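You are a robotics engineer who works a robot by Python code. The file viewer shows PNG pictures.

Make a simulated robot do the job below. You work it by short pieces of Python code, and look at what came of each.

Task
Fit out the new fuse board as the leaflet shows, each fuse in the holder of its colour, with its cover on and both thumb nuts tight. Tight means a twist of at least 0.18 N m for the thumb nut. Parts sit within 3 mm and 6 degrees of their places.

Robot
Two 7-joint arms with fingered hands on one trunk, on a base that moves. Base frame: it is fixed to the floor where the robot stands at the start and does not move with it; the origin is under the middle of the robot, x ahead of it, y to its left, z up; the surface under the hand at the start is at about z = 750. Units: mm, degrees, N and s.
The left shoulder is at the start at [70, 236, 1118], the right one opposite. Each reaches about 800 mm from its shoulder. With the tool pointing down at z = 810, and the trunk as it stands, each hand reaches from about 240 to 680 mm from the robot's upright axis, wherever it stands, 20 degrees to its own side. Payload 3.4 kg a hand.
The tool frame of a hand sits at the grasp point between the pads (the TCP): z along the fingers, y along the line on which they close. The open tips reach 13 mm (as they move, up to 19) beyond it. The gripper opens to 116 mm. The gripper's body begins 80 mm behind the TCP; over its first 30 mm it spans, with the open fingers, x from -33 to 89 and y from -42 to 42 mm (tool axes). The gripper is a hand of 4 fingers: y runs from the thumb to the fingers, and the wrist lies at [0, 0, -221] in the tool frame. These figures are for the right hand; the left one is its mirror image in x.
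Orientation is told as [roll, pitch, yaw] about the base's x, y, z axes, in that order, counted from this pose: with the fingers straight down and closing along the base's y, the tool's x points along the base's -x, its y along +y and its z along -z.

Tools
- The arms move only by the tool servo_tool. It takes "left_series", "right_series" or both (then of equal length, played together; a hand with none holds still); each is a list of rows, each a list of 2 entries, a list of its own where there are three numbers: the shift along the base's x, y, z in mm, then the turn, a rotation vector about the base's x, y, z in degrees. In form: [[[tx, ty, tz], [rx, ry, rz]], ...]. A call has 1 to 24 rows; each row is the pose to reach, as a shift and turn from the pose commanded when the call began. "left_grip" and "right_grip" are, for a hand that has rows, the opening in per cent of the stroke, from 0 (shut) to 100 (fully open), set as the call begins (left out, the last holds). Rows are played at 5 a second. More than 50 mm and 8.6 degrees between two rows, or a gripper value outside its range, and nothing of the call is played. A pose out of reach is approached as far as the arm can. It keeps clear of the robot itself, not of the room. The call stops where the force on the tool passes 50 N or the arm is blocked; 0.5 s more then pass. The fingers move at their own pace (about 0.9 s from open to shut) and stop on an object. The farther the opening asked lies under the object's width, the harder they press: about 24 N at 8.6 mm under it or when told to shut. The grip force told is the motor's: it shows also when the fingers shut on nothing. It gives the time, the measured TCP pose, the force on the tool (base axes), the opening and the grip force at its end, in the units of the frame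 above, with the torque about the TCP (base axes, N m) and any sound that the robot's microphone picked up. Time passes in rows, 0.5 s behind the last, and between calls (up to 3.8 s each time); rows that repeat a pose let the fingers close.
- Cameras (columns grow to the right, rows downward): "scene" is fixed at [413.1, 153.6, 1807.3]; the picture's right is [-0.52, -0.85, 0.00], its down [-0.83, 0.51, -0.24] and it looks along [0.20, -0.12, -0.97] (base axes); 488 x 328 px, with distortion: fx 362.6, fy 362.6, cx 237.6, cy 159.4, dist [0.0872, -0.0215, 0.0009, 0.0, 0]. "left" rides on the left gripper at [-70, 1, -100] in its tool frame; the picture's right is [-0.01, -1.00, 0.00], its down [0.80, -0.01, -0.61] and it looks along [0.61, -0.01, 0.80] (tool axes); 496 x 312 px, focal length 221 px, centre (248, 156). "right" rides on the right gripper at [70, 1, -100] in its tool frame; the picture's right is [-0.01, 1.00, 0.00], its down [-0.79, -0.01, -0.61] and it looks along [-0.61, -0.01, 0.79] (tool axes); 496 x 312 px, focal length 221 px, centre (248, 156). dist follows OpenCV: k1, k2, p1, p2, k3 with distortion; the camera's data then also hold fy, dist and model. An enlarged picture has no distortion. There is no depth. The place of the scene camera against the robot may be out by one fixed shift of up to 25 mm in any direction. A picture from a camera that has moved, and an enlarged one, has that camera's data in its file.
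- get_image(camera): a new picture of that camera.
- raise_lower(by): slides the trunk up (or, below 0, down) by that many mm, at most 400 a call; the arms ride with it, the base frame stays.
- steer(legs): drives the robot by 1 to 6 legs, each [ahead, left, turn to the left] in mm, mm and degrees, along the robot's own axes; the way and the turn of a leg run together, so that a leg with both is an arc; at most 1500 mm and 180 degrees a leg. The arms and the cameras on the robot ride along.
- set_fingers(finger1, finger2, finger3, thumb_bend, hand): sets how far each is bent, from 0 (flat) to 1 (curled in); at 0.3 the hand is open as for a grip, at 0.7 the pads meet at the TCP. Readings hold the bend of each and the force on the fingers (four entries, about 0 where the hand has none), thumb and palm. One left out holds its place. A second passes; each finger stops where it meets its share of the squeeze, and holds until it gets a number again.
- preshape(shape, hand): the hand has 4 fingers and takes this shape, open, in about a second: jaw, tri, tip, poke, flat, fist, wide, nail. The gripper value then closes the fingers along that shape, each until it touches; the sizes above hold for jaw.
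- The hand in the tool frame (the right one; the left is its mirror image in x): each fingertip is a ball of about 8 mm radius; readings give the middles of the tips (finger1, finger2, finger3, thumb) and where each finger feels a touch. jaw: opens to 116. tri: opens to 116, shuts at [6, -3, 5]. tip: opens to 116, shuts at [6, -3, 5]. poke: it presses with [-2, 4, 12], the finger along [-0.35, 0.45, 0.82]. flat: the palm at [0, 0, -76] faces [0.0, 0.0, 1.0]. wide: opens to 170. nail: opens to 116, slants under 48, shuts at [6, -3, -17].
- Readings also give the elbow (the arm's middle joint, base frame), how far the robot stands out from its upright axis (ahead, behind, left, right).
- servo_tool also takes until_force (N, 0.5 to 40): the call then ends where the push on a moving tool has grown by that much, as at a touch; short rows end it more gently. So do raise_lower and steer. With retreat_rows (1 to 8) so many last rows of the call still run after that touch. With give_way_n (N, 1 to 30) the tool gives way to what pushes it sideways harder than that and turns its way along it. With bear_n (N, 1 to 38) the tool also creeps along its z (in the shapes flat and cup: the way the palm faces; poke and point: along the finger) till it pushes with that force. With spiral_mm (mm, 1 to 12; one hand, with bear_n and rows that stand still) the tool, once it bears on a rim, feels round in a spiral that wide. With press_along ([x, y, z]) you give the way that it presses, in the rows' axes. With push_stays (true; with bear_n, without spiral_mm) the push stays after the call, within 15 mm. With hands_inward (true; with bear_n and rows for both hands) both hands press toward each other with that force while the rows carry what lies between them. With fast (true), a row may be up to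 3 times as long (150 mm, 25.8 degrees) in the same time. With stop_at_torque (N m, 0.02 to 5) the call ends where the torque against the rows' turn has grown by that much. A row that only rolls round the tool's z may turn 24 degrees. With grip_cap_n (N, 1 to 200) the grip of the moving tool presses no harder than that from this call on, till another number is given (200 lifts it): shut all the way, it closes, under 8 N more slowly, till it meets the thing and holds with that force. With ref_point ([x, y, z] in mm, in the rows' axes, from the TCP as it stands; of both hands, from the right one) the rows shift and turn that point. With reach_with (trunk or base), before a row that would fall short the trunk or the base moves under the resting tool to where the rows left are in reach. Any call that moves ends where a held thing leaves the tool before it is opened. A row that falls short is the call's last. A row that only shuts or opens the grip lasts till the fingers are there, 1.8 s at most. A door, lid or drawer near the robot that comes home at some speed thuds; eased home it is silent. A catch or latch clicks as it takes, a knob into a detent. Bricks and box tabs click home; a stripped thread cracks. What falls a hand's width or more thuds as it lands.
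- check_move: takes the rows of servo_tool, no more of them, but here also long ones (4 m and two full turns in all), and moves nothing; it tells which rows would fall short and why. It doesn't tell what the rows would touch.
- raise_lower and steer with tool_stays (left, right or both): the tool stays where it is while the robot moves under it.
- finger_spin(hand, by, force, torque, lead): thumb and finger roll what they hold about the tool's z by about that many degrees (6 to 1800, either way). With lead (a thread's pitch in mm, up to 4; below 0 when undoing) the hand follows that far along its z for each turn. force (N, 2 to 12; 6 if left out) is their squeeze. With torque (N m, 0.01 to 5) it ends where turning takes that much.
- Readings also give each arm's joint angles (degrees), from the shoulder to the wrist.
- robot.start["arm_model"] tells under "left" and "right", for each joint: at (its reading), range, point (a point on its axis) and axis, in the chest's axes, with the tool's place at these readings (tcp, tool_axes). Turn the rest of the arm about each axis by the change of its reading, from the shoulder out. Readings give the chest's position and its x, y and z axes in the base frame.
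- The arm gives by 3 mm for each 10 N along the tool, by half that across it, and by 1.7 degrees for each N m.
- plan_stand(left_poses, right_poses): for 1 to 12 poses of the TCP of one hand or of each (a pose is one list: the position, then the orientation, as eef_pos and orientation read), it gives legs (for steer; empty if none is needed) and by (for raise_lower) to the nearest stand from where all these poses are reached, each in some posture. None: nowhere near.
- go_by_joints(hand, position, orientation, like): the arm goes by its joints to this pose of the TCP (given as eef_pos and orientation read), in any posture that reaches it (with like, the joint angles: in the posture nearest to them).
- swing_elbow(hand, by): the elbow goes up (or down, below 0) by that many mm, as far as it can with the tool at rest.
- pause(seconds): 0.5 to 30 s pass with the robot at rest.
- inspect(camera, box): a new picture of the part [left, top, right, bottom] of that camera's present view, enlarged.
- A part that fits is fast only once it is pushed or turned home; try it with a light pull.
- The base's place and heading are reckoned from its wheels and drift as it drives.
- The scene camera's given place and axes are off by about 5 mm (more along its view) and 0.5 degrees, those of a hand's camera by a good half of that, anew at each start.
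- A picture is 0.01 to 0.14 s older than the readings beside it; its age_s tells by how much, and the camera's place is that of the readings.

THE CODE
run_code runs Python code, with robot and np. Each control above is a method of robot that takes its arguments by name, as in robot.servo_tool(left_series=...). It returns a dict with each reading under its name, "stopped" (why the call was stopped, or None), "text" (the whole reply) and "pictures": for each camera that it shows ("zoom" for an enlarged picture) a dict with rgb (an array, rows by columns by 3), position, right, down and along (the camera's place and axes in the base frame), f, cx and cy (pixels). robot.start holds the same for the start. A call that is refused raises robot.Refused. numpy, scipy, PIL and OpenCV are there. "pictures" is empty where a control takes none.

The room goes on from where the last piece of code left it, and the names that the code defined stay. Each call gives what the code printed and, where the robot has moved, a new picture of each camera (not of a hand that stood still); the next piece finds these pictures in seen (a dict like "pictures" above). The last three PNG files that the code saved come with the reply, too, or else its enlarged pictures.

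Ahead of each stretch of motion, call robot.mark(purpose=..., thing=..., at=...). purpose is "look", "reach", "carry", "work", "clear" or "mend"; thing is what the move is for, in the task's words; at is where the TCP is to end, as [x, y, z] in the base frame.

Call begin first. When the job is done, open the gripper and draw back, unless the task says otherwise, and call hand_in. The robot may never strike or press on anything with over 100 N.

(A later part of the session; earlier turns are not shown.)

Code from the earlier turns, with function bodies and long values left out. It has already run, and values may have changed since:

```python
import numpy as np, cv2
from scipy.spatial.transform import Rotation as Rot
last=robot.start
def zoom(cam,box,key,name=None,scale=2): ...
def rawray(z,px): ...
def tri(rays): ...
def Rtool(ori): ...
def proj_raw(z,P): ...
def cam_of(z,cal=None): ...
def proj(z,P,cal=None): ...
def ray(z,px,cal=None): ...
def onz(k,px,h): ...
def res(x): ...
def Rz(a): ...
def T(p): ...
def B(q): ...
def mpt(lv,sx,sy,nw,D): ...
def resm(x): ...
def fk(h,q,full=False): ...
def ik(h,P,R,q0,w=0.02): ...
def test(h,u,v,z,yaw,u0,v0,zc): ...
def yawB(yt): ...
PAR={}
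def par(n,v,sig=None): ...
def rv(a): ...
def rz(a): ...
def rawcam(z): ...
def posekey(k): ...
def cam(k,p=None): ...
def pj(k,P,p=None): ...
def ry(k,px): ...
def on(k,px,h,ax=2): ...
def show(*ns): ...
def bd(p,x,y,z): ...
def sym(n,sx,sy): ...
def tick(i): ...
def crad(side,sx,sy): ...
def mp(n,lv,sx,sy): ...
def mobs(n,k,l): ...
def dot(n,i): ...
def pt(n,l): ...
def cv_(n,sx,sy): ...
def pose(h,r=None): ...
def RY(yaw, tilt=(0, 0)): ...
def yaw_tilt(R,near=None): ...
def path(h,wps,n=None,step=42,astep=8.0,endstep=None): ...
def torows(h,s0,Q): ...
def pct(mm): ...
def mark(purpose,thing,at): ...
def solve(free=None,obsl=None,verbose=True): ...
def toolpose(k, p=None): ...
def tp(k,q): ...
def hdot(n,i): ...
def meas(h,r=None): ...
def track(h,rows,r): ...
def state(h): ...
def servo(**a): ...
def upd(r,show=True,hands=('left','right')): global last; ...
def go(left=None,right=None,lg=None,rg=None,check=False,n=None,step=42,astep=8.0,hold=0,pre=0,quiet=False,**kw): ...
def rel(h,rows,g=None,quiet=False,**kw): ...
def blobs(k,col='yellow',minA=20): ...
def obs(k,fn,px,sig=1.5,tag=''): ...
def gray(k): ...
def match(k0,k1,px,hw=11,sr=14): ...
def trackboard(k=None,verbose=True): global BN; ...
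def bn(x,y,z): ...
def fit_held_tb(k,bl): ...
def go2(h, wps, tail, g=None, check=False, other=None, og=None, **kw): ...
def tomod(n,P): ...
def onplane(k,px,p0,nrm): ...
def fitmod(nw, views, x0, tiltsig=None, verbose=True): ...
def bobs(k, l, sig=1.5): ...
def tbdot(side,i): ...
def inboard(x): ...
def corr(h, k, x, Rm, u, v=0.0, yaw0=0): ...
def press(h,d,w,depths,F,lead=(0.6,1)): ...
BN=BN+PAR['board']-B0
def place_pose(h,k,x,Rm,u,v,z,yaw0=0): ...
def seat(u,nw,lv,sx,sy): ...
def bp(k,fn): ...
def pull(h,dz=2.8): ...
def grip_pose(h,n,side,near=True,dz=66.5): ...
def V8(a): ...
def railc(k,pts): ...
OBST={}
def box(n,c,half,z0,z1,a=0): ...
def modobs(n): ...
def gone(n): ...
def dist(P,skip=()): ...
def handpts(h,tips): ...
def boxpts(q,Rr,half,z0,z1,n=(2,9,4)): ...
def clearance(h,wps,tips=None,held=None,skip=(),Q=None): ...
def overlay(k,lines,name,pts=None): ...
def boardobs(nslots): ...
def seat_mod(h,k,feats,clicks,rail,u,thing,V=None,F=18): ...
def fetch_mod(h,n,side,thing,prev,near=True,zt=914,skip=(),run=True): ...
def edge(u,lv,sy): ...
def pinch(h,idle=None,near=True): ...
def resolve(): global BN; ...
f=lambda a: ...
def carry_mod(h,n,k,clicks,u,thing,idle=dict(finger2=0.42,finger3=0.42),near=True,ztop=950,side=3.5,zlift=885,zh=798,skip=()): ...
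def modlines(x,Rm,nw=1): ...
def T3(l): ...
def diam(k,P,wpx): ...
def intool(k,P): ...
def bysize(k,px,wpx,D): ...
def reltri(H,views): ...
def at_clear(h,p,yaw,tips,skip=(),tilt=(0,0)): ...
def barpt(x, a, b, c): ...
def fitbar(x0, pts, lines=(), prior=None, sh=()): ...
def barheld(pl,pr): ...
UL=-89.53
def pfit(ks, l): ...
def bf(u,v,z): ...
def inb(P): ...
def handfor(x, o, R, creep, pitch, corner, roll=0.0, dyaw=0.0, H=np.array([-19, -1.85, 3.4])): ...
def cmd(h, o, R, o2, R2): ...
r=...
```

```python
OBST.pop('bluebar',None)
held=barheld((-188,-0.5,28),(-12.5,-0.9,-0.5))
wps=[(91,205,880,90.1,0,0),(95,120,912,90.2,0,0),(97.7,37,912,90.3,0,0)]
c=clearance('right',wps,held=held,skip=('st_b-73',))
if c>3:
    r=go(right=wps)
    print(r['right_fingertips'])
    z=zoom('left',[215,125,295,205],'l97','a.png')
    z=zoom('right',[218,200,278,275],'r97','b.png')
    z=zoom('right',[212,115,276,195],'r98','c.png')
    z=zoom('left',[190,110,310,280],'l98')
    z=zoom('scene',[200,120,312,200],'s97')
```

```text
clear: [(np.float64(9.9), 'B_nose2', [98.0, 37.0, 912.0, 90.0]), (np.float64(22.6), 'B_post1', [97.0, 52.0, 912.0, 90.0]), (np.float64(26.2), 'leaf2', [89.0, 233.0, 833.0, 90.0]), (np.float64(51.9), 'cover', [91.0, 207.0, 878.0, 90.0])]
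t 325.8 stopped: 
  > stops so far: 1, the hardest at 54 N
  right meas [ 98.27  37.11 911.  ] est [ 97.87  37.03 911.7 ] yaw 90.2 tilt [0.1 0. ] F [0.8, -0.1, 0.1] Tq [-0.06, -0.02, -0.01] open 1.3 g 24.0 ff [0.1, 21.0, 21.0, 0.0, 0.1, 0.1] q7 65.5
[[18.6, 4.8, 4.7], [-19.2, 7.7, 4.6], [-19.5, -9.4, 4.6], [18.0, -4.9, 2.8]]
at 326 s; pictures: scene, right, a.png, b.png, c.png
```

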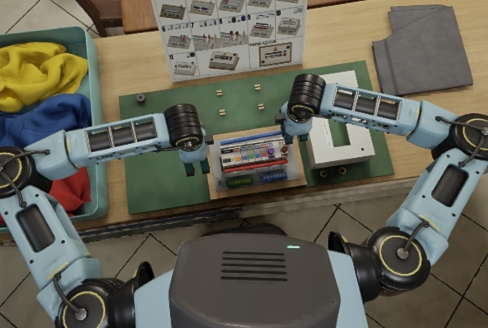

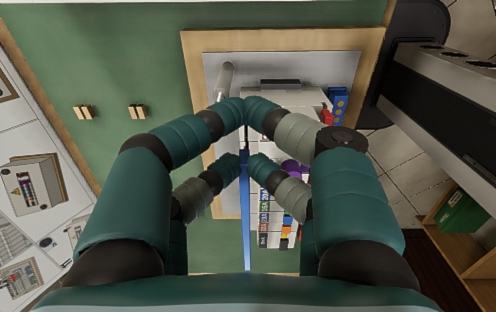

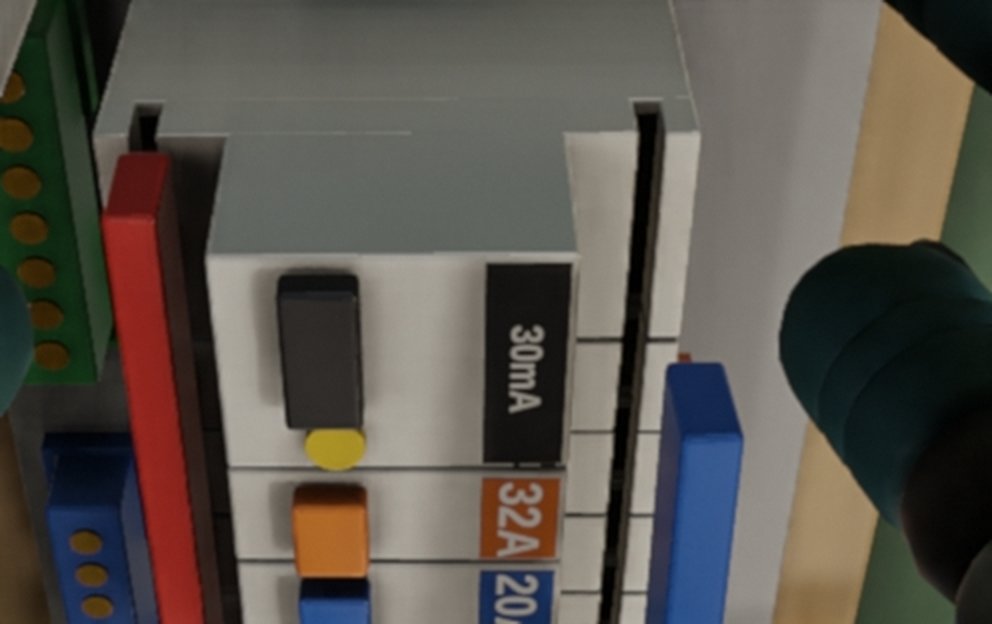

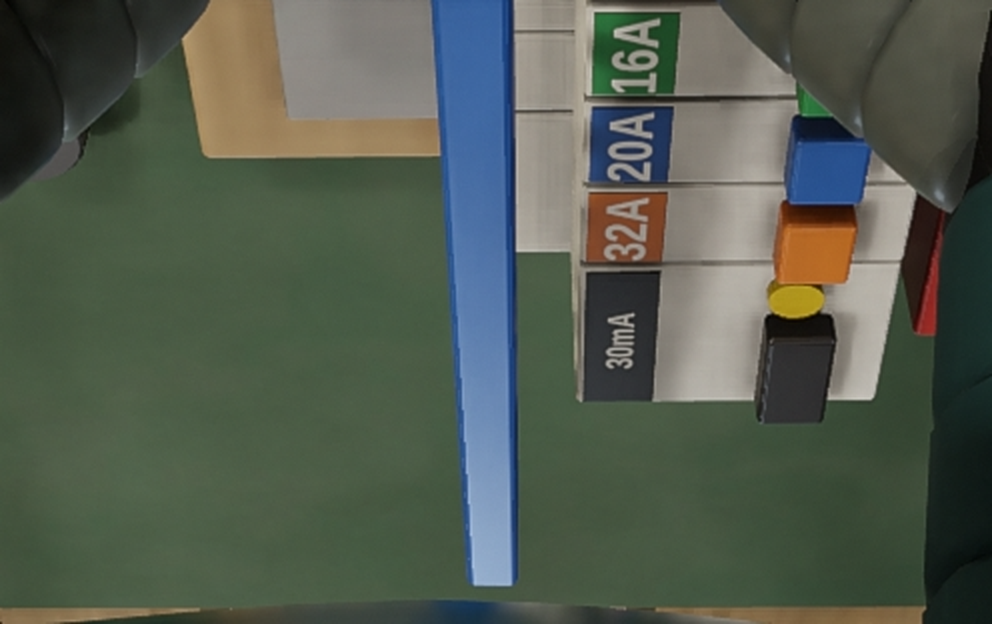

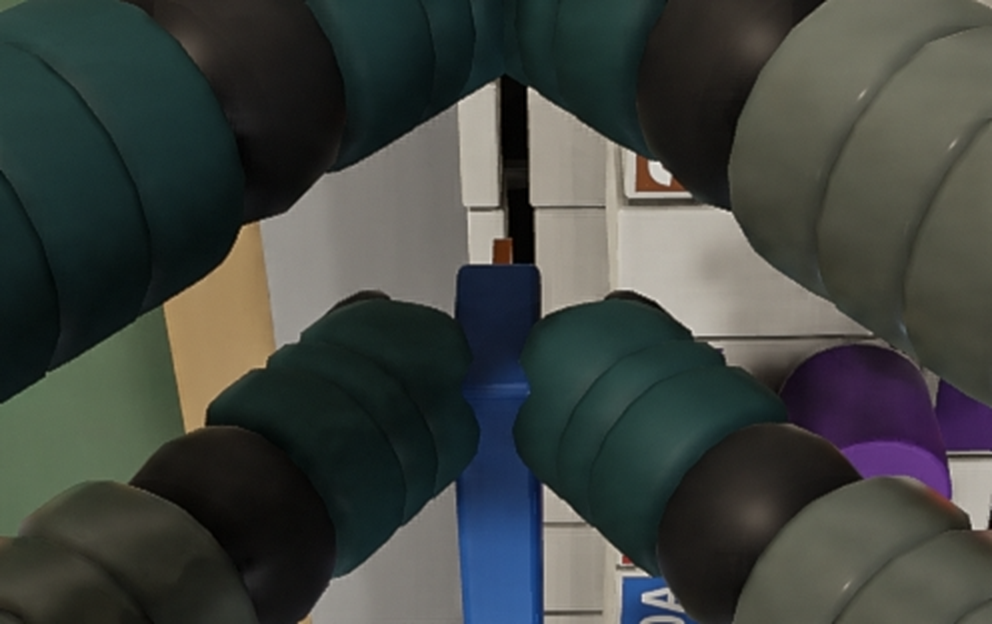

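```python
print([ (u,pj('r98',edge(u,'s',1)({**PAR,'board':BN})).round()) for u in (72,54,36,18,0)])
pfit(['l97'],[('l97',edge(UL,'s',-1),(94,134),1.5),('l97',edge(UL,'s',1),(699,131),1.5),('l97',edge(UL,'n',-1),(207,254),1.5),('l97',edge(UL,'n',1),(578,252),1.5),('l97',edge(-54,'s',1),(678,340),2),('l97',edge(-36,'s',1),(667,432),2),('l97',edge(-54,'n',1),(567,468),2),('l97',edge(-54,'n',-1),(229,467),2),('l97',edge(-36,'n',1),(560,561),2)])
pfit(['r97'],[('r97',edge(UL,'n',1),(580,402),1.5),('r97',edge(UL,'n',-1),(875,399),1.5),('r97',edge(-54,'n',1),(582,263),2),('r97',edge(-54,'n',-1),(900,262),2),('r97',edge(-36,'n',1),(583,184),2),('r97',edge(-18,'n',1),(585,97),2),('r98',edge(54,'s',1),(466,208),3)])
x=fitbar(np.array([-4,37,900,0,-7,0.]),
 [('l97',(-1,-1,0),(681,434),1.5),('l97',(-1,1,0),(743,434),1.5),('l97',(-1,-1,14),(667,365),1.5),('l97',(-1,1,14),(723,364),1.5),
  ('r98',(1,1,14),(457,265),2),('r98',(1,-1,14),(539,265),2),('r97',(-1,1,0),(468,585),1.5),('r97',(-1,-1,0),(518,585),1.5)],
 [('r97',(1,0),(433,5),1.5),('r97',(-1,0),(514,5),1.5),('r98',(1,0),(463,615),2),('r98',(-1,0),(544,615),2),('l97',(1,0),(723,620),1.5),('l97',(-1,14),(647,620),1.5)])
o,R=toolpose('r97');print(o,yaw_tilt(R,90))
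print('in tool: ends',R.T@(barpt(x,-1,0,0)-o),R.T@(barpt(x,1,0,0)-o),'rot',Rot.from_matrix(RY(90)@R.T@rv(x[3:])).as_rotvec(degrees=True))
print('board: left tooth tip',inb(barpt(x,-.92,0,22)),'corner',inb(barpt(x,-1,0,14)),'right',inb(barpt(x,1,0,22)))
print('tooth',inb(on('r98',(503,239),barpt(x,.95,0,22)[2])),inb(on('l97',(685,353),barpt(x,-.95,0,22)[2])))
print('slot',[inb(on('l97',p,836.9)).round(1) for p in [(632,131),(663,131),(618,340),(647,340),(606,513),(630,513)]],[inb(on('r98',p,836.9)).round(1) for p in [(500,150),(529,150),(506,220),(534,220)]])
```

```text
[(72, array([[461.,  74.]])), (54, array([[467., 203.]])), (36, array([[471., 320.]])), (18, array([[476., 425.]])), (0, array([[480., 521.]]))]
pose_left_700.2_206.5_1027.7 [ 0.85  1.83  0.21  0.18  0.28 -0.15] res [-0.2 -0.4  0.5  1.2 -0.3  0.   0.9  1.1 -0.4 -0.7  0.1 -1.  -0.5 -0.6 -0.2  0.1  0.2 -0.4]
pose_right_577.0_-163.9_1010.7 [-0.03 -0.27  0.05 -0.03 -0.17 -0.2 ] res [-0.7 -0.6 -0.3  0.1 -0.2  0.2  1.2 -0.5  0.1  0.2 -0.1  0.5  0.3  0.1]
bar [ -3.16  37.59 901.9   -0.07  -6.94   0.06] +- [0.1  0.05 0.11 0.38 0.09 0.04]
 res [ 1.2  1.5  0.2  1.6  0.3 -1.6  0.8 -0.9  0.6  0.5 -0.4  0.2  1.8 -0.4 -0.1 -0.5 -1.1  1.8 -1.7  1.5 -0.7 -1.1]
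[ 97.77  36.76 910.67] (np.float64(89.76225559173523), array([ 0.12, -0.07]))
in tool: ends [-188.32    0.09   19.19] [-13.58  -0.88  -1.87] rot [-0.18 -6.87  0.31]
board: left tooth tip [-77.03  34.81 870.28] corner [-84.98  34.86 877.37] right [ 90.69  34.02 890.69]
tooth [ 86.46  33.84 890.16] [-80.    34.9  869.96]
slot [array([-89.8,  30.9, 836.9]), array([-89.8,  35. , 836.9]), array([-53.8,  31.3, 836.9]), array([-53.8,  35.5, 836.9]), array([-18.2,  31.7, 836.9]), array([-18.2,  35.4, 836.9])] [array([ 62.3,  35.6, 836.9]), array([ 62.3,  32.1, 836.9]), array([ 52.2,  35.1, 836.9]), array([ 52.2,  31.6, 836.9])]
at 326 s; pictures: none, as the robot has not moved
```

```python
o2,R2,D=handfor(x,o,R,0.9,-8.2,(-88.0,33.25,837+12.5),dyaw=0.0,H=np.array([-19,-0.85,4.]))
print(o2,yaw_tilt(R2,90),'ball',inb(o2+R2@np.array([-19,7.7,4])),'thumb',inb(o2+R2@np.array([18,-4.9,4])))
w=cmd('right',o,R,o2,R2);print(w,state('right'))
held=barheld((-188.3,0.1,22),(-13.6,-.9,-2))
c=clearance('right',[w],held=held)
if c>1:
    r=go2('right',[list(w)],(8,3,0))
    print(r['right_fingertips'])
    z=zoom('left',[215,125,295,205],'l99','a.png')
    z=zoom('right',[218,200,278,275],'r99','b.png')
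    z=zoom('right',[212,115,276,195],'r100','c.png')
```

```text
[ 94.06  35.99 886.61] (np.float64(90.04059907814332), array([ 0.2 , -0.43])) ball [ 78.88  24.72 882.44] thumb [115.94  37.12 882.76]
[ 94.16  36.27 887.63  90.54   0.1   -0.36] [ 97.87  37.03 911.7   90.26   0.03   0.  ]
clear: [(np.float64(5.5), 'B_mods', [94.0, 36.0, 888.0, 91.0]), (np.float64(6.1), 'B_nose2', [94.0, 36.0, 889.0, 91.0])]
t 327.0 stopped: 
  > stops so far: 1, the hardest at 54 N
  right meas [ 96.16  35.44 888.5 ] est [ 94.76  36.02 887.89] yaw 90.5 tilt [ 0.3 -0.5] F [0.0, 1.0, -1.2] Tq [-0.04, 0.05, 0.01] open 1.3 g 23.9 ff [0.0, 21.0, 21.0, 0.0, 0.0, 0.1] q7 65.7
[[18.6, 4.8, 4.7], [-19.2, 7.7, 4.6], [-19.5, -9.4, 4.6], [18.0, -4.9, 2.8]]
at 327 s; pictures: scene, right, a.png, b.png, c.png
```

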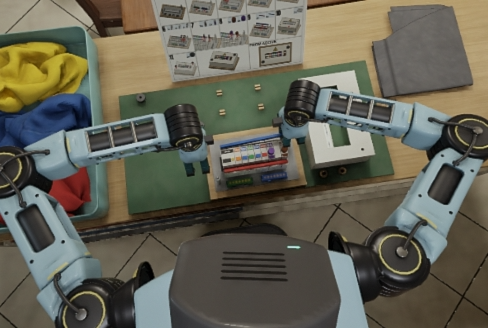

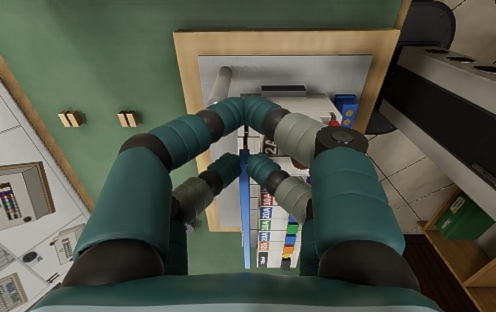

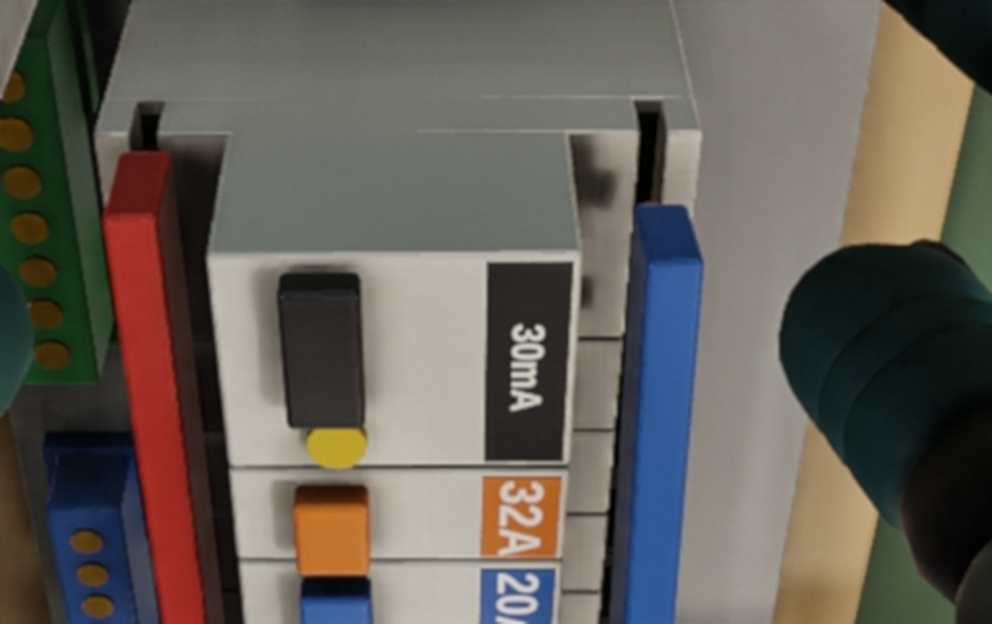

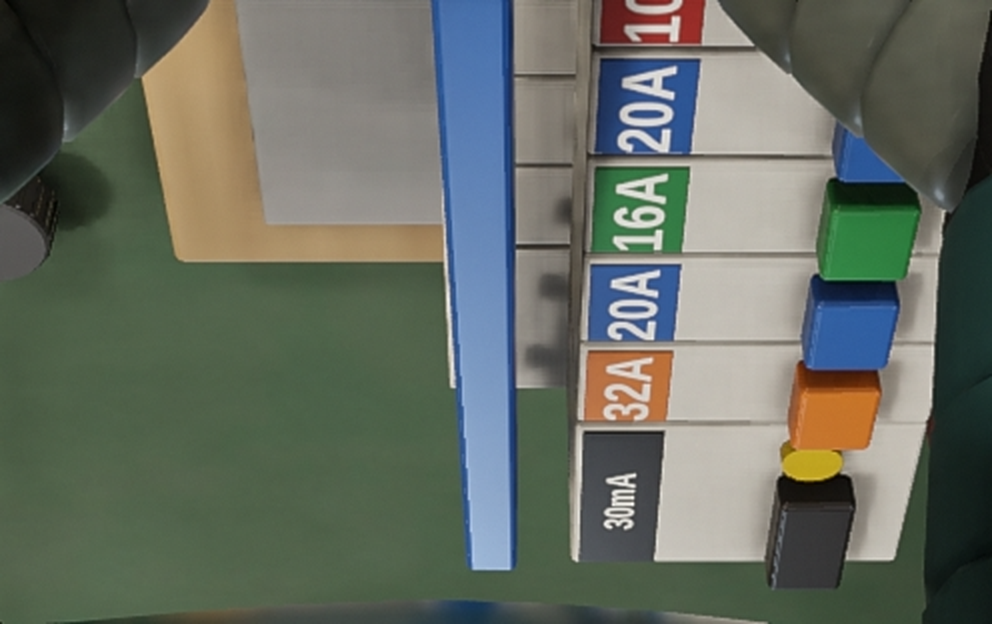

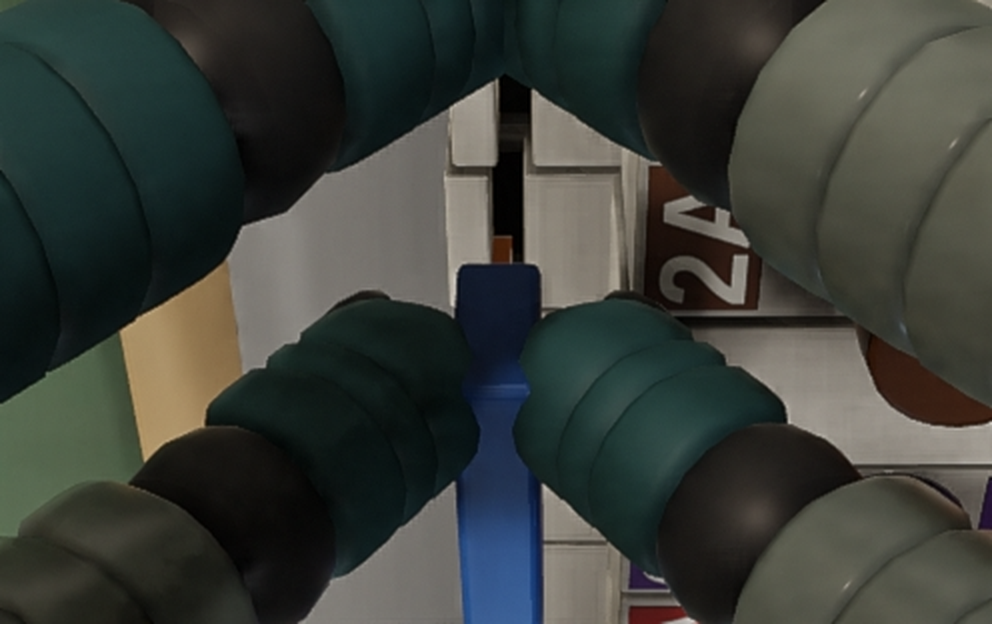

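```python
pfit(['l99'],[('l99',edge(UL,'s',-1),(95,132),1.5),('l99',edge(UL,'s',1),(700,130),1.5),('l99',edge(UL,'n',-1),(208,253),1.5),('l99',edge(UL,'n',1),(579,251),1.5),('l99',edge(-54,'n',1),(568,466),2),('l99',edge(-54,'n',-1),(230,466),2),('l99',edge(-36,'n',1),(561,559),2)])
print([ (u,pj('r100',edge(u,'s',1)({**PAR,'board':BN})).round()) for u in (72,54,36,18,0)])
pfit(['r99'],[('r99',edge(UL,'n',1),(574,562),1.5),('r99',edge(UL,'n',-1),(894,561),1.5),('r99',edge(UL,'s',1),(451,388),1.5),('r99',edge(-54,'n',1),(577,423),2),('r99',edge(-54,'n',-1),(925,423),2),('r99',edge(-36,'n',1),(581,343),2),('r99',edge(-18,'n',1),(585,255),2),('r99',edge(0,'n',1),(589,156),2),('r100',edge(72,'s',1),(448,171),3),('r100',edge(54,'s',1),(451,310),4)])
x=fitbar(np.array([-4,37,875,0,-8,0.]),
 [('l99',(-1,-1,0),(646,260),1.5),('l99',(-1,1,0),(703,260),1.5),('l99',(-1,-1,14),(635,206),1.5),('l99',(-1,1,14),(687,205),1.5),
  ('r100',(1,1,14),(457,265),2),('r100',(1,-1,14),(539,265),2),('r99',(-1,1,0),(468,570),1.5),('r99',(-1,-1,0),(517,570),1.5)],
 [('r99',(1,0),(432,5),1.5),('r99',(-1,0),(513,5),1.5),('r100',(1,0),(463,615),2),('r100',(-1,0),(544,615),2),('l99',(1,0),(674,620),1.5),('l99',(-1,14),(610,620),2.5)])
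o,R=toolpose('r99');print(o,yaw_tilt(R,90))
print('in tool: ends',R.T@(barpt(x,-1,0,0)-o),R.T@(barpt(x,1,0,0)-o),'rot',Rot.from_matrix(RY(90)@R.T@rv(x[3:])).as_rotvec(degrees=True))
print('board: left tooth tip',inb(barpt(x,-.92,0,22)),'corner',inb(barpt(x,-1,0,14)),'right',inb(barpt(x,1,0,22)))
print('tooth',inb(on('r100',(503,237),barpt(x,.95,0,22)[2])))
print('slot',[inb(on('l99',p,836.9)).round(1) for p in [(634,130),(664,130)]],[inb(on('r100',p,836.9)).round(1) for p in [(497,150),(532,150),(490,200),(524,200)]])
```

```text
pose_left_700.0_206.5_1027.8 [ 0.34  1.72 -0.04  0.21  0.12 -0.15] res [-0.3 -0.1  0.2  0.6 -0.2 -0.2  0.8  0.7 -0.5 -0.6 -0.1 -0.3  0.1 -0.6]
[(72, array([[469., 185.]])), (54, array([[473., 323.]])), (36, array([[477., 447.]])), (18, array([[481., 558.]])), (0, array([[484., 658.]]))]
pose_right_580.3_-161.6_986.2 [-0.65 -1.71  1.57 -0.19  0.02 -0.11] res [-0.6 -0.4 -0.2 -0.2 -0.   0.2  0.5  0.1  1.4 -0.3 -0.1  0.1 -0.6  0.1 -0.9  0.8  0.6 -0.1  1.1 -0.2]
bar [ -5.96  36.81 876.62  -0.13  -8.16   0.49] +- [0.1  0.06 0.11 0.41 0.09 0.05]
 res [ 1.   0.5 -0.6  0.3  0.2 -0.4 -0.1  0.1  0.5  0.3 -0.4  0.1  0.8 -0.1 -0.6 -0.1 -1.4  1.5 -1.5  1.7 -0.9  0.3]
[ 94.64  36.74 887.05] (np.float64(90.26255200655271), array([ 0.07, -0.59]))
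in tool: ends [-187.94   -0.14   20.98] [-13.47  -0.89  -2.2 ] rot [-0.22 -7.57  0.23]
board: left tooth tip [-79.14  33.42 843.35] corner [-87.25  33.42 850.27] right [ 88.11  33.9  867.33]
tooth [ 83.93  33.69 866.71]
slot [array([-89.7,  31.1, 836.9]), array([-89.7,  35. , 836.9])] [array([ 74.5,  34.9, 836.9]), array([ 74.5,  31.2, 836.9]), array([ 68.3,  35.7, 836.9]), array([ 68.3,  32.1, 836.9])]
at 327 s; pictures: none, as the robot has not moved
```

```python
rows=[(-1.2,-0.35,-1.5,0,0,0),(-1.3,-0.35,-4,0,0,-0.2),(-1.3,-0.35,-6.6,0,0,-0.5),(-1.3,-0.35,-8.3,0,0,-0.7)]
for th in (-1.5,-5,-9.5,-12.5):
    d=rv([0,th,0])@np.array([19,0,4.])-[19,0,4.]
    rows.append((-1.3+d[0],-0.35,-8.3+d[2],0,0,-0.7+th))
print(np.round(rows,2))
r=rel('right',rows,until_force=5)
print(r['right_fingertips'])
z=zoom('left',[215,125,295,205],'l101','a.png')
z=zoom('right',[208,190,288,280],'r101','b.png')
z=zoom('right',[212,115,276,195],'r102','c.png')
```

```text
[[ -1.2   -0.35  -1.5    0.     0.     0.  ]
 [ -1.3   -0.35  -4.     0.     0.    -0.2 ]
 [ -1.3   -0.35  -6.6    0.     0.    -0.5 ]
 [ -1.3   -0.35  -8.3    0.     0.    -0.7 ]
 [ -1.41  -0.35  -7.8    0.     0.    -2.2 ]
 [ -1.72  -0.35  -6.66   0.     0.    -5.7 ]
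 [ -2.22  -0.35  -5.22   0.     0.   -10.2 ]
 [ -2.62  -0.35  -4.28   0.     0.   -13.2 ]]
t 330.1 stopped: 
  > stops so far: 1, the hardest at 54 N
  right meas [ 92.57  35.2  883.6 ] est [ 92.27  35.53 883.61] yaw 90.3 tilt [  0.47 -13.6 ] F [-0.3, -1.0, 0.4] Tq [0.03, -0.06, -0.04] open 1.3 g 24.5 ff [0.1, 21.2, 21.2, 0.1, 0.0, 0.0] q7 73.1
[[18.6, 4.8, 4.7], [-19.2, 7.7, 4.6], [-19.5, -9.4, 4.6], [18.0, -4.9, 2.8]]
at 330 s; pictures: scene, right, a.png, b.png, c.png
```

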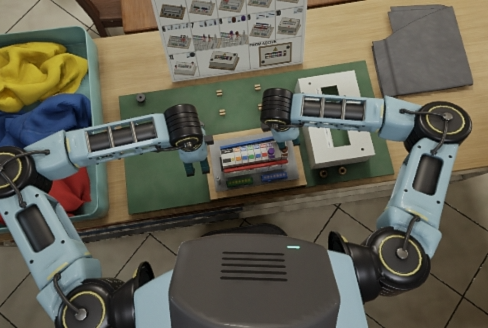

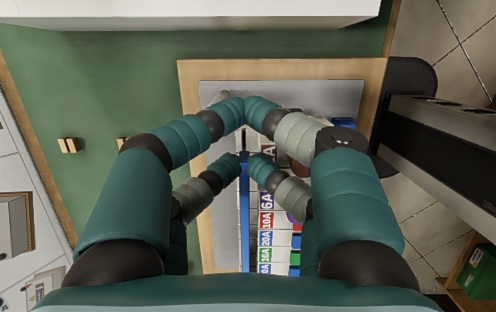

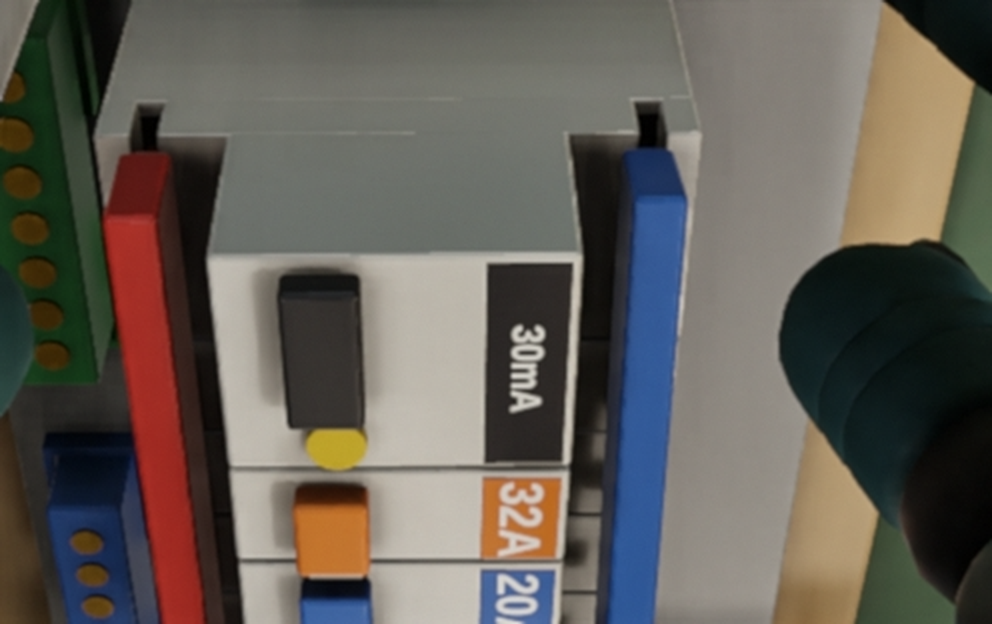

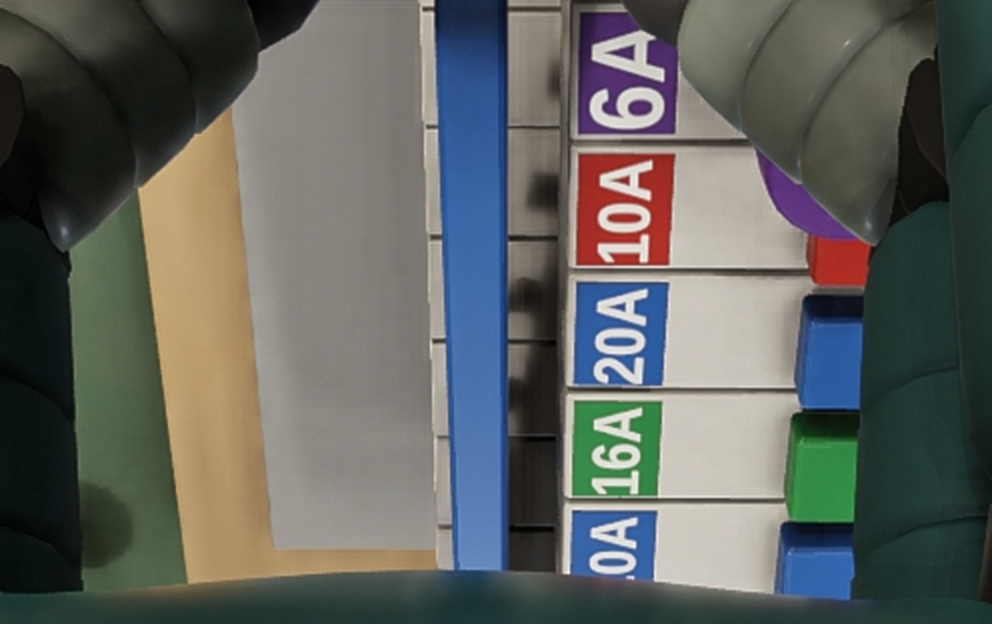

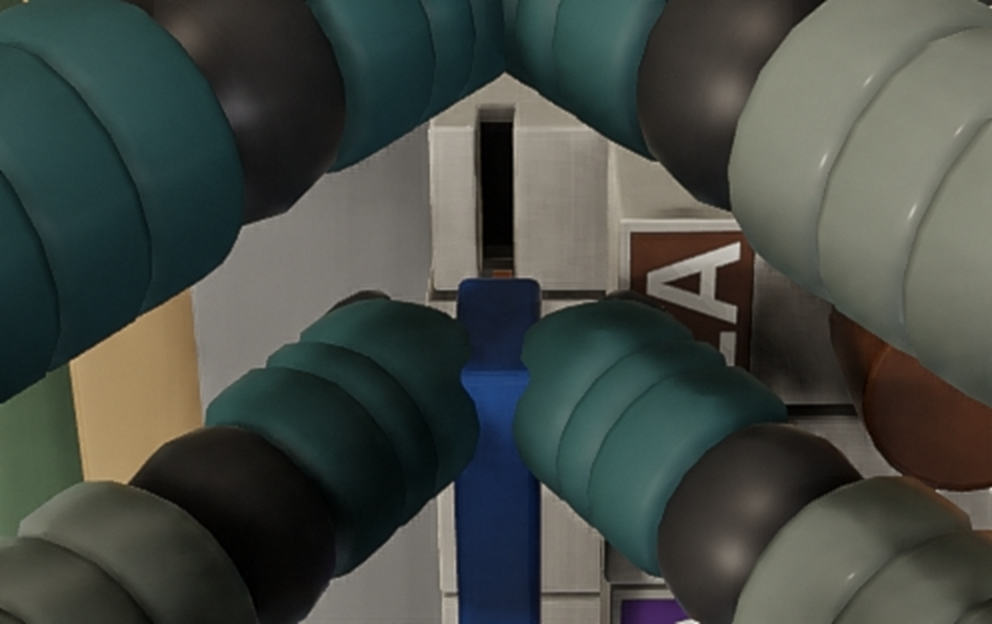

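```python
pfit(['l101'],[('l101',edge(UL,'s',-1),(95,134),1.5),('l101',edge(UL,'s',1),(700,131),1.5),('l101',edge(UL,'n',-1),(208,254),1.5),('l101',edge(UL,'n',1),(579,252),1.5),('l101',edge(-54,'n',1),(568,468),2),('l101',edge(-54,'n',-1),(230,467),2),('l101',edge(-36,'n',1),(561,561),2)])
RF=[('r101',edge(36,'n',1),(571,142),2),('r101',edge(18,'n',1),(568,271),2),('r101',edge(0,'n',1),(566,390),2),('r101',edge(-18,'n',1),(564,499),2),('r101',edge(18,'s',1),(425,127),2),('r101',edge(0,'s',1),(427,237),2),('r101',edge(-18,'s',1),(431,340),2),('r101',edge(-36,'s',1),(434,436),2),('r101',edge(-54,'s',1),(437,526),2),('r102',edge(36,'s',1),(441,592),3),('r102',bf(89.9,39.1,836.9),(428,125),4),('r102',bf(89.9,21.6,862.8),(621,220),4)]
print([(pj(k,fn({**PAR,'board':BN}))[0].round(),px) for k,fn,px,s in RF])
pfit(['r101'],RF)
x=fitbar(np.array([-4,37,865,0,-9,0.]),
 [('l101',(-1,-1,0),(632,194),1.5),('l101',(-1,1,0),(686,194),1.5),('l101',(-1,-1,14),(623,151),1.5),('l101',(-1,1,14),(672,150),1.5),
  ('r102',(1,1,14),(458,279),2),('r102',(1,-1,14),(540,279),2)],
 [('r101',(1,0),(435,5),1.5),('r101',(-1,0),(506,5),1.5),('r101',(1,0),(455,565),1.5),('r101',(-1,0),(507,565),1.5),('r102',(1,0),(458,615),2),('r102',(-1,0),(540,615),2),('l101',(1,0),(654,620),1.5),('l101',(-1,14),(596,620),2.5)])
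o,R=toolpose('r101');print(o,yaw_tilt(R,90))
print('board: left tooth tip',inb(barpt(x,-.92,0,22)),'corner',inb(barpt(x,-1,0,14)),'right',inb(barpt(x,1,0,22)))
print('tooth',inb(on('r102',(502,270),barpt(x,.95,0,22)[2])),'slot',[inb(on('r102',p,836.9)).round(1) for p in [(476,126),(515,126),(478,260),(514,260)]])
print('thumb',inb(o+R@np.array([18,-14,4.])),'inner',inb(o+R@np.array([-19,7.7,4.])),'mid',inb(o+R@np.array([-19,-0.2,4.])))
```

```text
pose_left_700.0_206.6_1027.8 [ 0.49  1.78 -0.03  0.22  0.18 -0.16] res [-0.3 -0.5  0.2  0.8 -0.2  0.1  0.8  0.9 -0.5 -1.  -0.2 -0.   0.1 -0.9]
[(array([573., 136.]), (571, 142)), (array([571., 266.]), (568, 271)), (array([569., 386.]), (566, 390)), (array([567., 496.]), (564, 499)), (array([427., 124.]), (425, 127)), (array([430., 235.]), (427, 237)), (array([434., 338.]), (431, 340)), (array([437., 434.]), (434, 436)), (array([440., 524.]), (437, 526)), (array([445., 591.]), (441, 592)), (array([438., 120.]), (428, 125)), (array([629., 212.]), (621, 220))]
pose_right_587.6_-134.5_996.5 [ 0.75 -0.38 -0.57 -0.05  0.15 -0.06] res [-1.  -0.6 -0.3 -0.3 -0.1 -0.3  0.2  0.1 -0.6  0.2  0.3  0.4  0.   0.2  0.2  0.1  0.2 -0.1  0.1  0.9  1.1 -0.1  0.8 -0.5]
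bar [ -5.8   35.69 866.03   0.16 -11.06  -0.07] +- [0.41 0.07 0.16 0.43 0.59 0.07]
 res [ 1.   0.1 -0.7  0.3 -0.1 -0.5 -0.3  0.3  0.2  0.1 -0.6  0.1 -0.1 -0.2  0.   1.  -0.8  0.6 -1.  -0.2]
[ 92.63  34.76 882.3 ] (np.float64(90.15349183734736), array([  0.37, -13.57]))
board: left tooth tip [-77.2   33.21 828.9 ] corner [-85.65  33.25 835.4 ] right [ 88.61  31.99 861.32]
tooth [ 84.3   31.92 860.48] slot [array([ 89.7,  34.9, 836.9]), array([ 89.7,  31.1, 836.9]), array([ 75.7,  35. , 836.9]), array([ 75.7,  31.3, 836.9])]
thumb [114.93  45.03 882.71] inner [ 78.91  23.47 873.91] mid [ 78.93  31.37 873.96]
at 330 s; pictures: none, as the robot has not moved
```

```python
r=rel('right',[(-0.2,1.0,-0.2),(-0.4,1.75,-0.4),(-0.4,1.75,-0.4)],g=3.4,until_force=5)
print(r['right_fingertips'])
z=zoom('left',[215,125,295,205],'l103','a.png')
z=zoom('right',[208,190,288,280],'r103','b.png')
z=zoom('right',[212,115,276,195],'r104','c.png')
```

```text
t 331.3 stopped: 
  > stops so far: 1, the hardest at 54 N
  right meas [ 90.74  37.68 882.8 ] est [ 91.53  37.4  883.09] yaw 90.3 tilt [  0.47 -13.8 ] F [0.2, -0.2, 0.8] Tq [0.04, 0.01, 0.0] open 2.4 g 0.0 ff [0.1, 2.0, 0.7, 0.1, 0.0, 0.0] q7 72.8
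[[18.9, 10.0, 4.8], [-18.4, 11.2, 4.4], [-19.0, -11.4, 5.2], [17.6, -9.9, 4.9]]
at 331 s; pictures: scene, a.png, b.png, c.png
```

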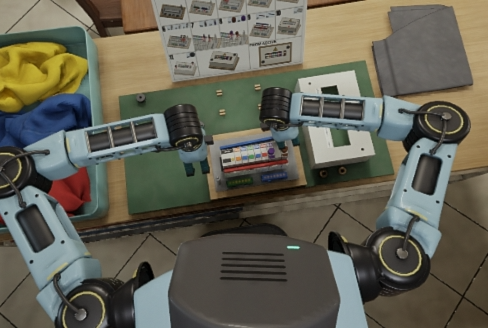

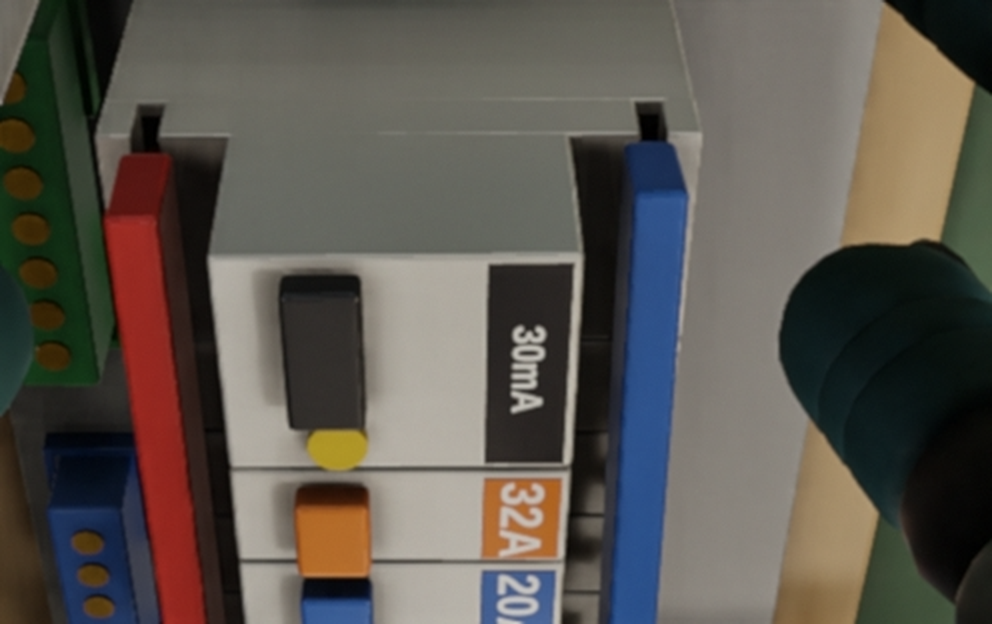

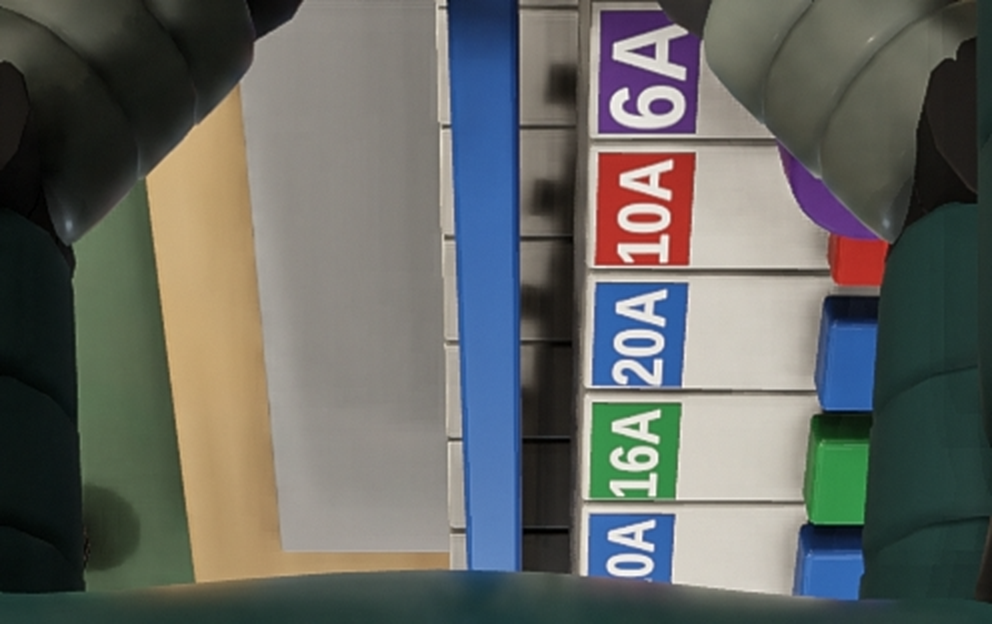

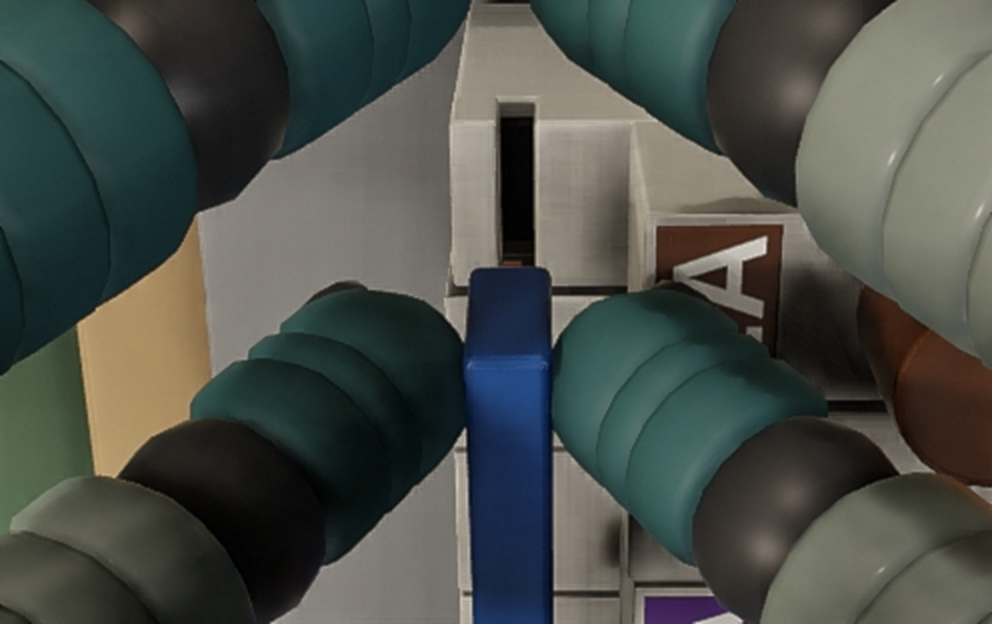

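```python
RF=[('r103',edge(36,'n',1),(592,141),2),('r103',edge(18,'n',1),(588,271),2),('r103',edge(0,'n',1),(585,391),2),('r103',edge(-18,'n',1),(582,501),2),('r103',edge(18,'s',1),(439,127),2),('r103',edge(0,'s',1),(441,237),2),('r103',edge(-18,'s',1),(445,341),2),('r103',edge(-36,'s',1),(447,438),2),('r103',edge(-54,'s',1),(449,529),2),('r104',edge(36,'s',1),(459,592),3),('r104',edge(54,'s',1),(455,449),3),('r104',bf(89.9,39.1,836.9),(449,120),4),('r104',bf(89.9,21.6,862.8),(648,212),4)]
pfit(['r103'],RF)
o,R=toolpose('r103');print(o,yaw_tilt(R,90))
print('tooth',inb(on('r104',(512,261),858.)),'top',inb(on('r104',(508,356),880)),'slot',[inb(on('r104',p,836.9)).round(1) for p in [(496,120),(537,120),(500,260),(536,260)]])
print('edges along',[inb(on('r103',p,z_)).round(1) for p,z_ in [((483,5),871),((494,565),860)]])
```

```text
pose_right_590.8_-133.8_995.2 [ 1.53 -0.33 -0.3  -0.23  0.08 -0.03] res [-1.3 -0.6 -0.6 -0.1 -0.4 -0.1 -0.1  0.3 -0.   0.   0.5  0.6 -0.   0.4  0.3  0.1  0.6 -0.2  0.1  0.4  0.1 -0.5  1.1 -0.3  0.8 -0.2]
[ 91.62  37.02 881.22] (np.float64(90.24010350790604), array([  0.18, -13.62]))
tooth [ 83.6   33.25 858.  ] top [ 84.84  33.26 880.  ] slot [array([ 89.7,  35. , 836.9]), array([ 89.7,  31. , 836.9]), array([ 75.2,  34.8, 836.9]), array([ 75.2,  31.2, 836.9])]
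edges along [array([ 58.4,  33.3, 871. ]), array([-32.5,  33.1, 860. ])]
at 331 s; pictures: none, as the robot has not moved
```

```python
r=rel('right',[(0,0,0)],g=10.5)
print(r['right_fingertips'])
z=zoom('left',[215,125,295,205],'l105','a.png')
z=zoom('right',[212,105,276,185],'r105','b.png')
z=zoom('left',[190,110,310,280],'l106','c.png')
```

```text
t 332.0 stopped: 
  > stops so far: 1, the hardest at 54 N
  right meas [ 91.01  37.79 882.9 ] est [ 91.37  37.52 883.03] yaw 90.3 tilt [  0.47 -13.8 ] F [0.6, -0.5, 0.6] Tq [-0.02, -0.01, 0.02] open 10.8 g 0.0 ff [0.1, 0.0, 0.0, 0.1, 0.1, 0.0] q7 72.8
[[18.8, 13.1, 5.3], [-18.9, 13.6, 4.0], [-18.8, -13.8, 4.2], [18.2, -12.8, 5.1]]
at 332 s; pictures: scene, right, a.png, b.png, c.png
```

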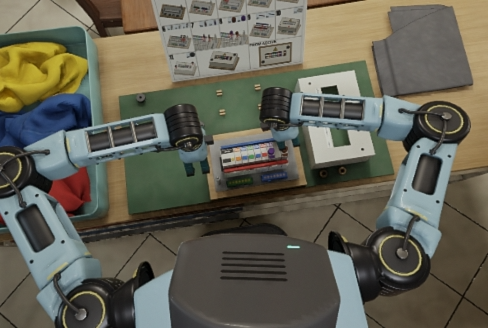

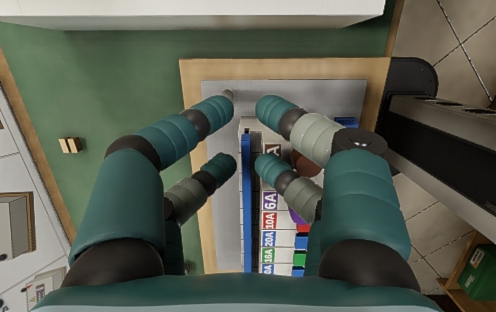

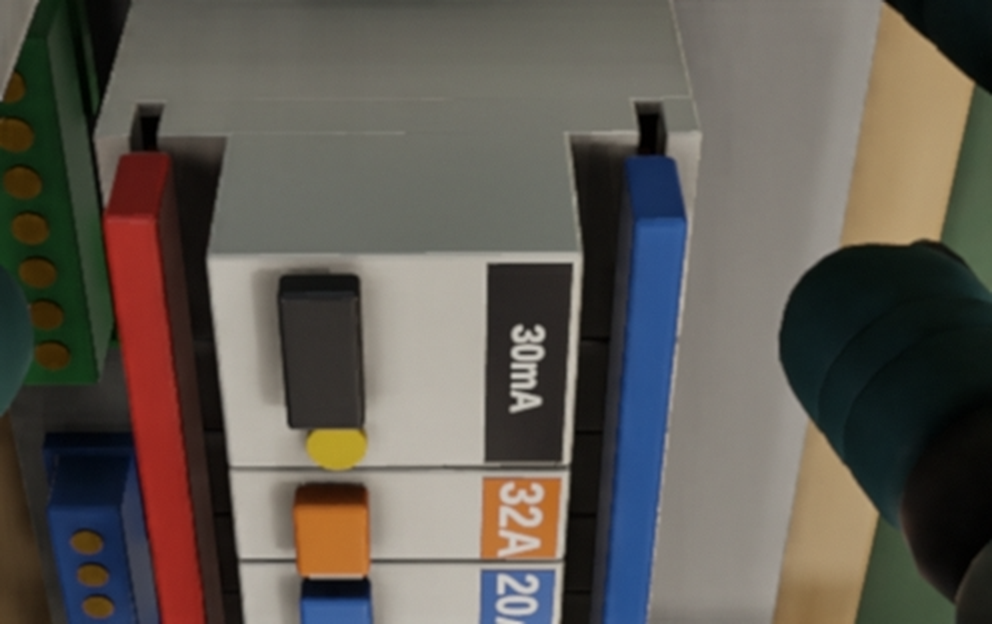

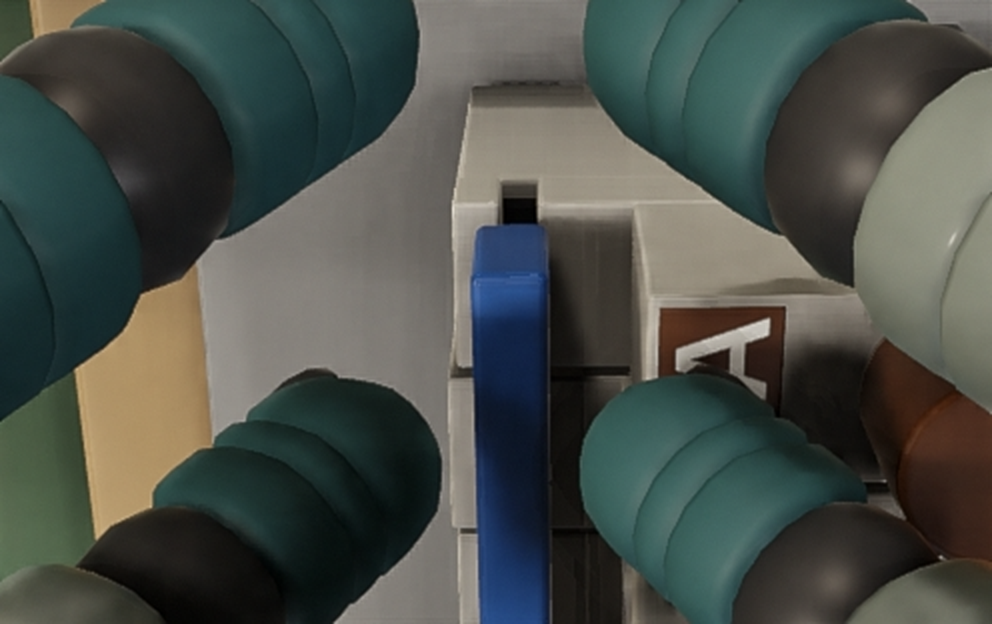

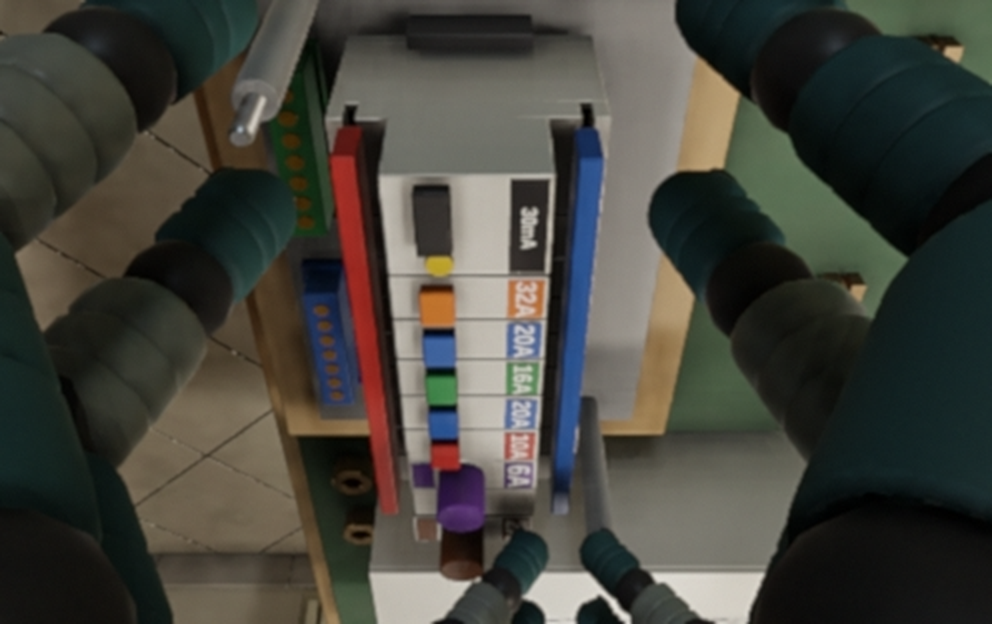

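```python
box('B_blue',bn(0,33.3,0),(88,3.3),837,855,BN[2])
c0=bn(0,0,0)
mark('reach','busbars',(c0[0],c0[1],868))
w1=[(86,37,897,90.3,0.3,-11),(55,30,903,90.3,0,-6)]
c=clearance('right',w1)
r=go(right=w1,quiet=True)
tips=[[19,33.4,4.5],[-19,33.4,4.5],[-19,-33.4,4.5],[19,-33.4,4.5]]
w2=[(15,8,900,90.3,0,-1),(c0[0],c0[1],873,90.3,0,0)]
c=clearance('right',w2,tips=tips)
if c>0:
    r=go2('right',w2,(14,5,0),g=50.6)
    print(r['right_fingertips'])
    z=zoom('left',[190,130,310,280],'l107','a.png')
    z=zoom('right',[130,60,366,260],'r107','b.png')
```

```text
clear: [(np.float64(-0.4), 'fuseB', [91.0, 38.0, 883.0, 90.0]), (np.float64(11.1), 'fuseP', [55.0, 30.0, 903.0, 90.0])]
clear: [(np.float64(3.2), 'B_nose2', [-4.0, 3.0, 873.0, 90.0]), (np.float64(7.1), 'B_lev', [-1.0, 3.0, 880.0, 90.0]), (np.float64(8.9), 'fuseP', [55.0, 30.0, 903.0, 90.0])]
t 334.5 stopped: 
  > stops so far: 1, the hardest at 54 N
  right meas [ -4.1    1.78 873.6 ] est [ -3.78   2.71 873.18] yaw 90.4 tilt [-0.2  0.1] F [-0.4, 1.2, 0.5] Tq [-0.02, -0.01, 0.04] open 49.9 g 0.0 ff [0.1, 0.0, 0.0, 0.0, 0.0, 0.0] q7 81.6
[[19.0, 33.4, 4.8], [-19.4, 33.7, 5.4], [-18.4, -32.5, 5.1], [18.1, -33.5, 5.3]]
at 334 s; pictures: scene, right, a.png, b.png
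```

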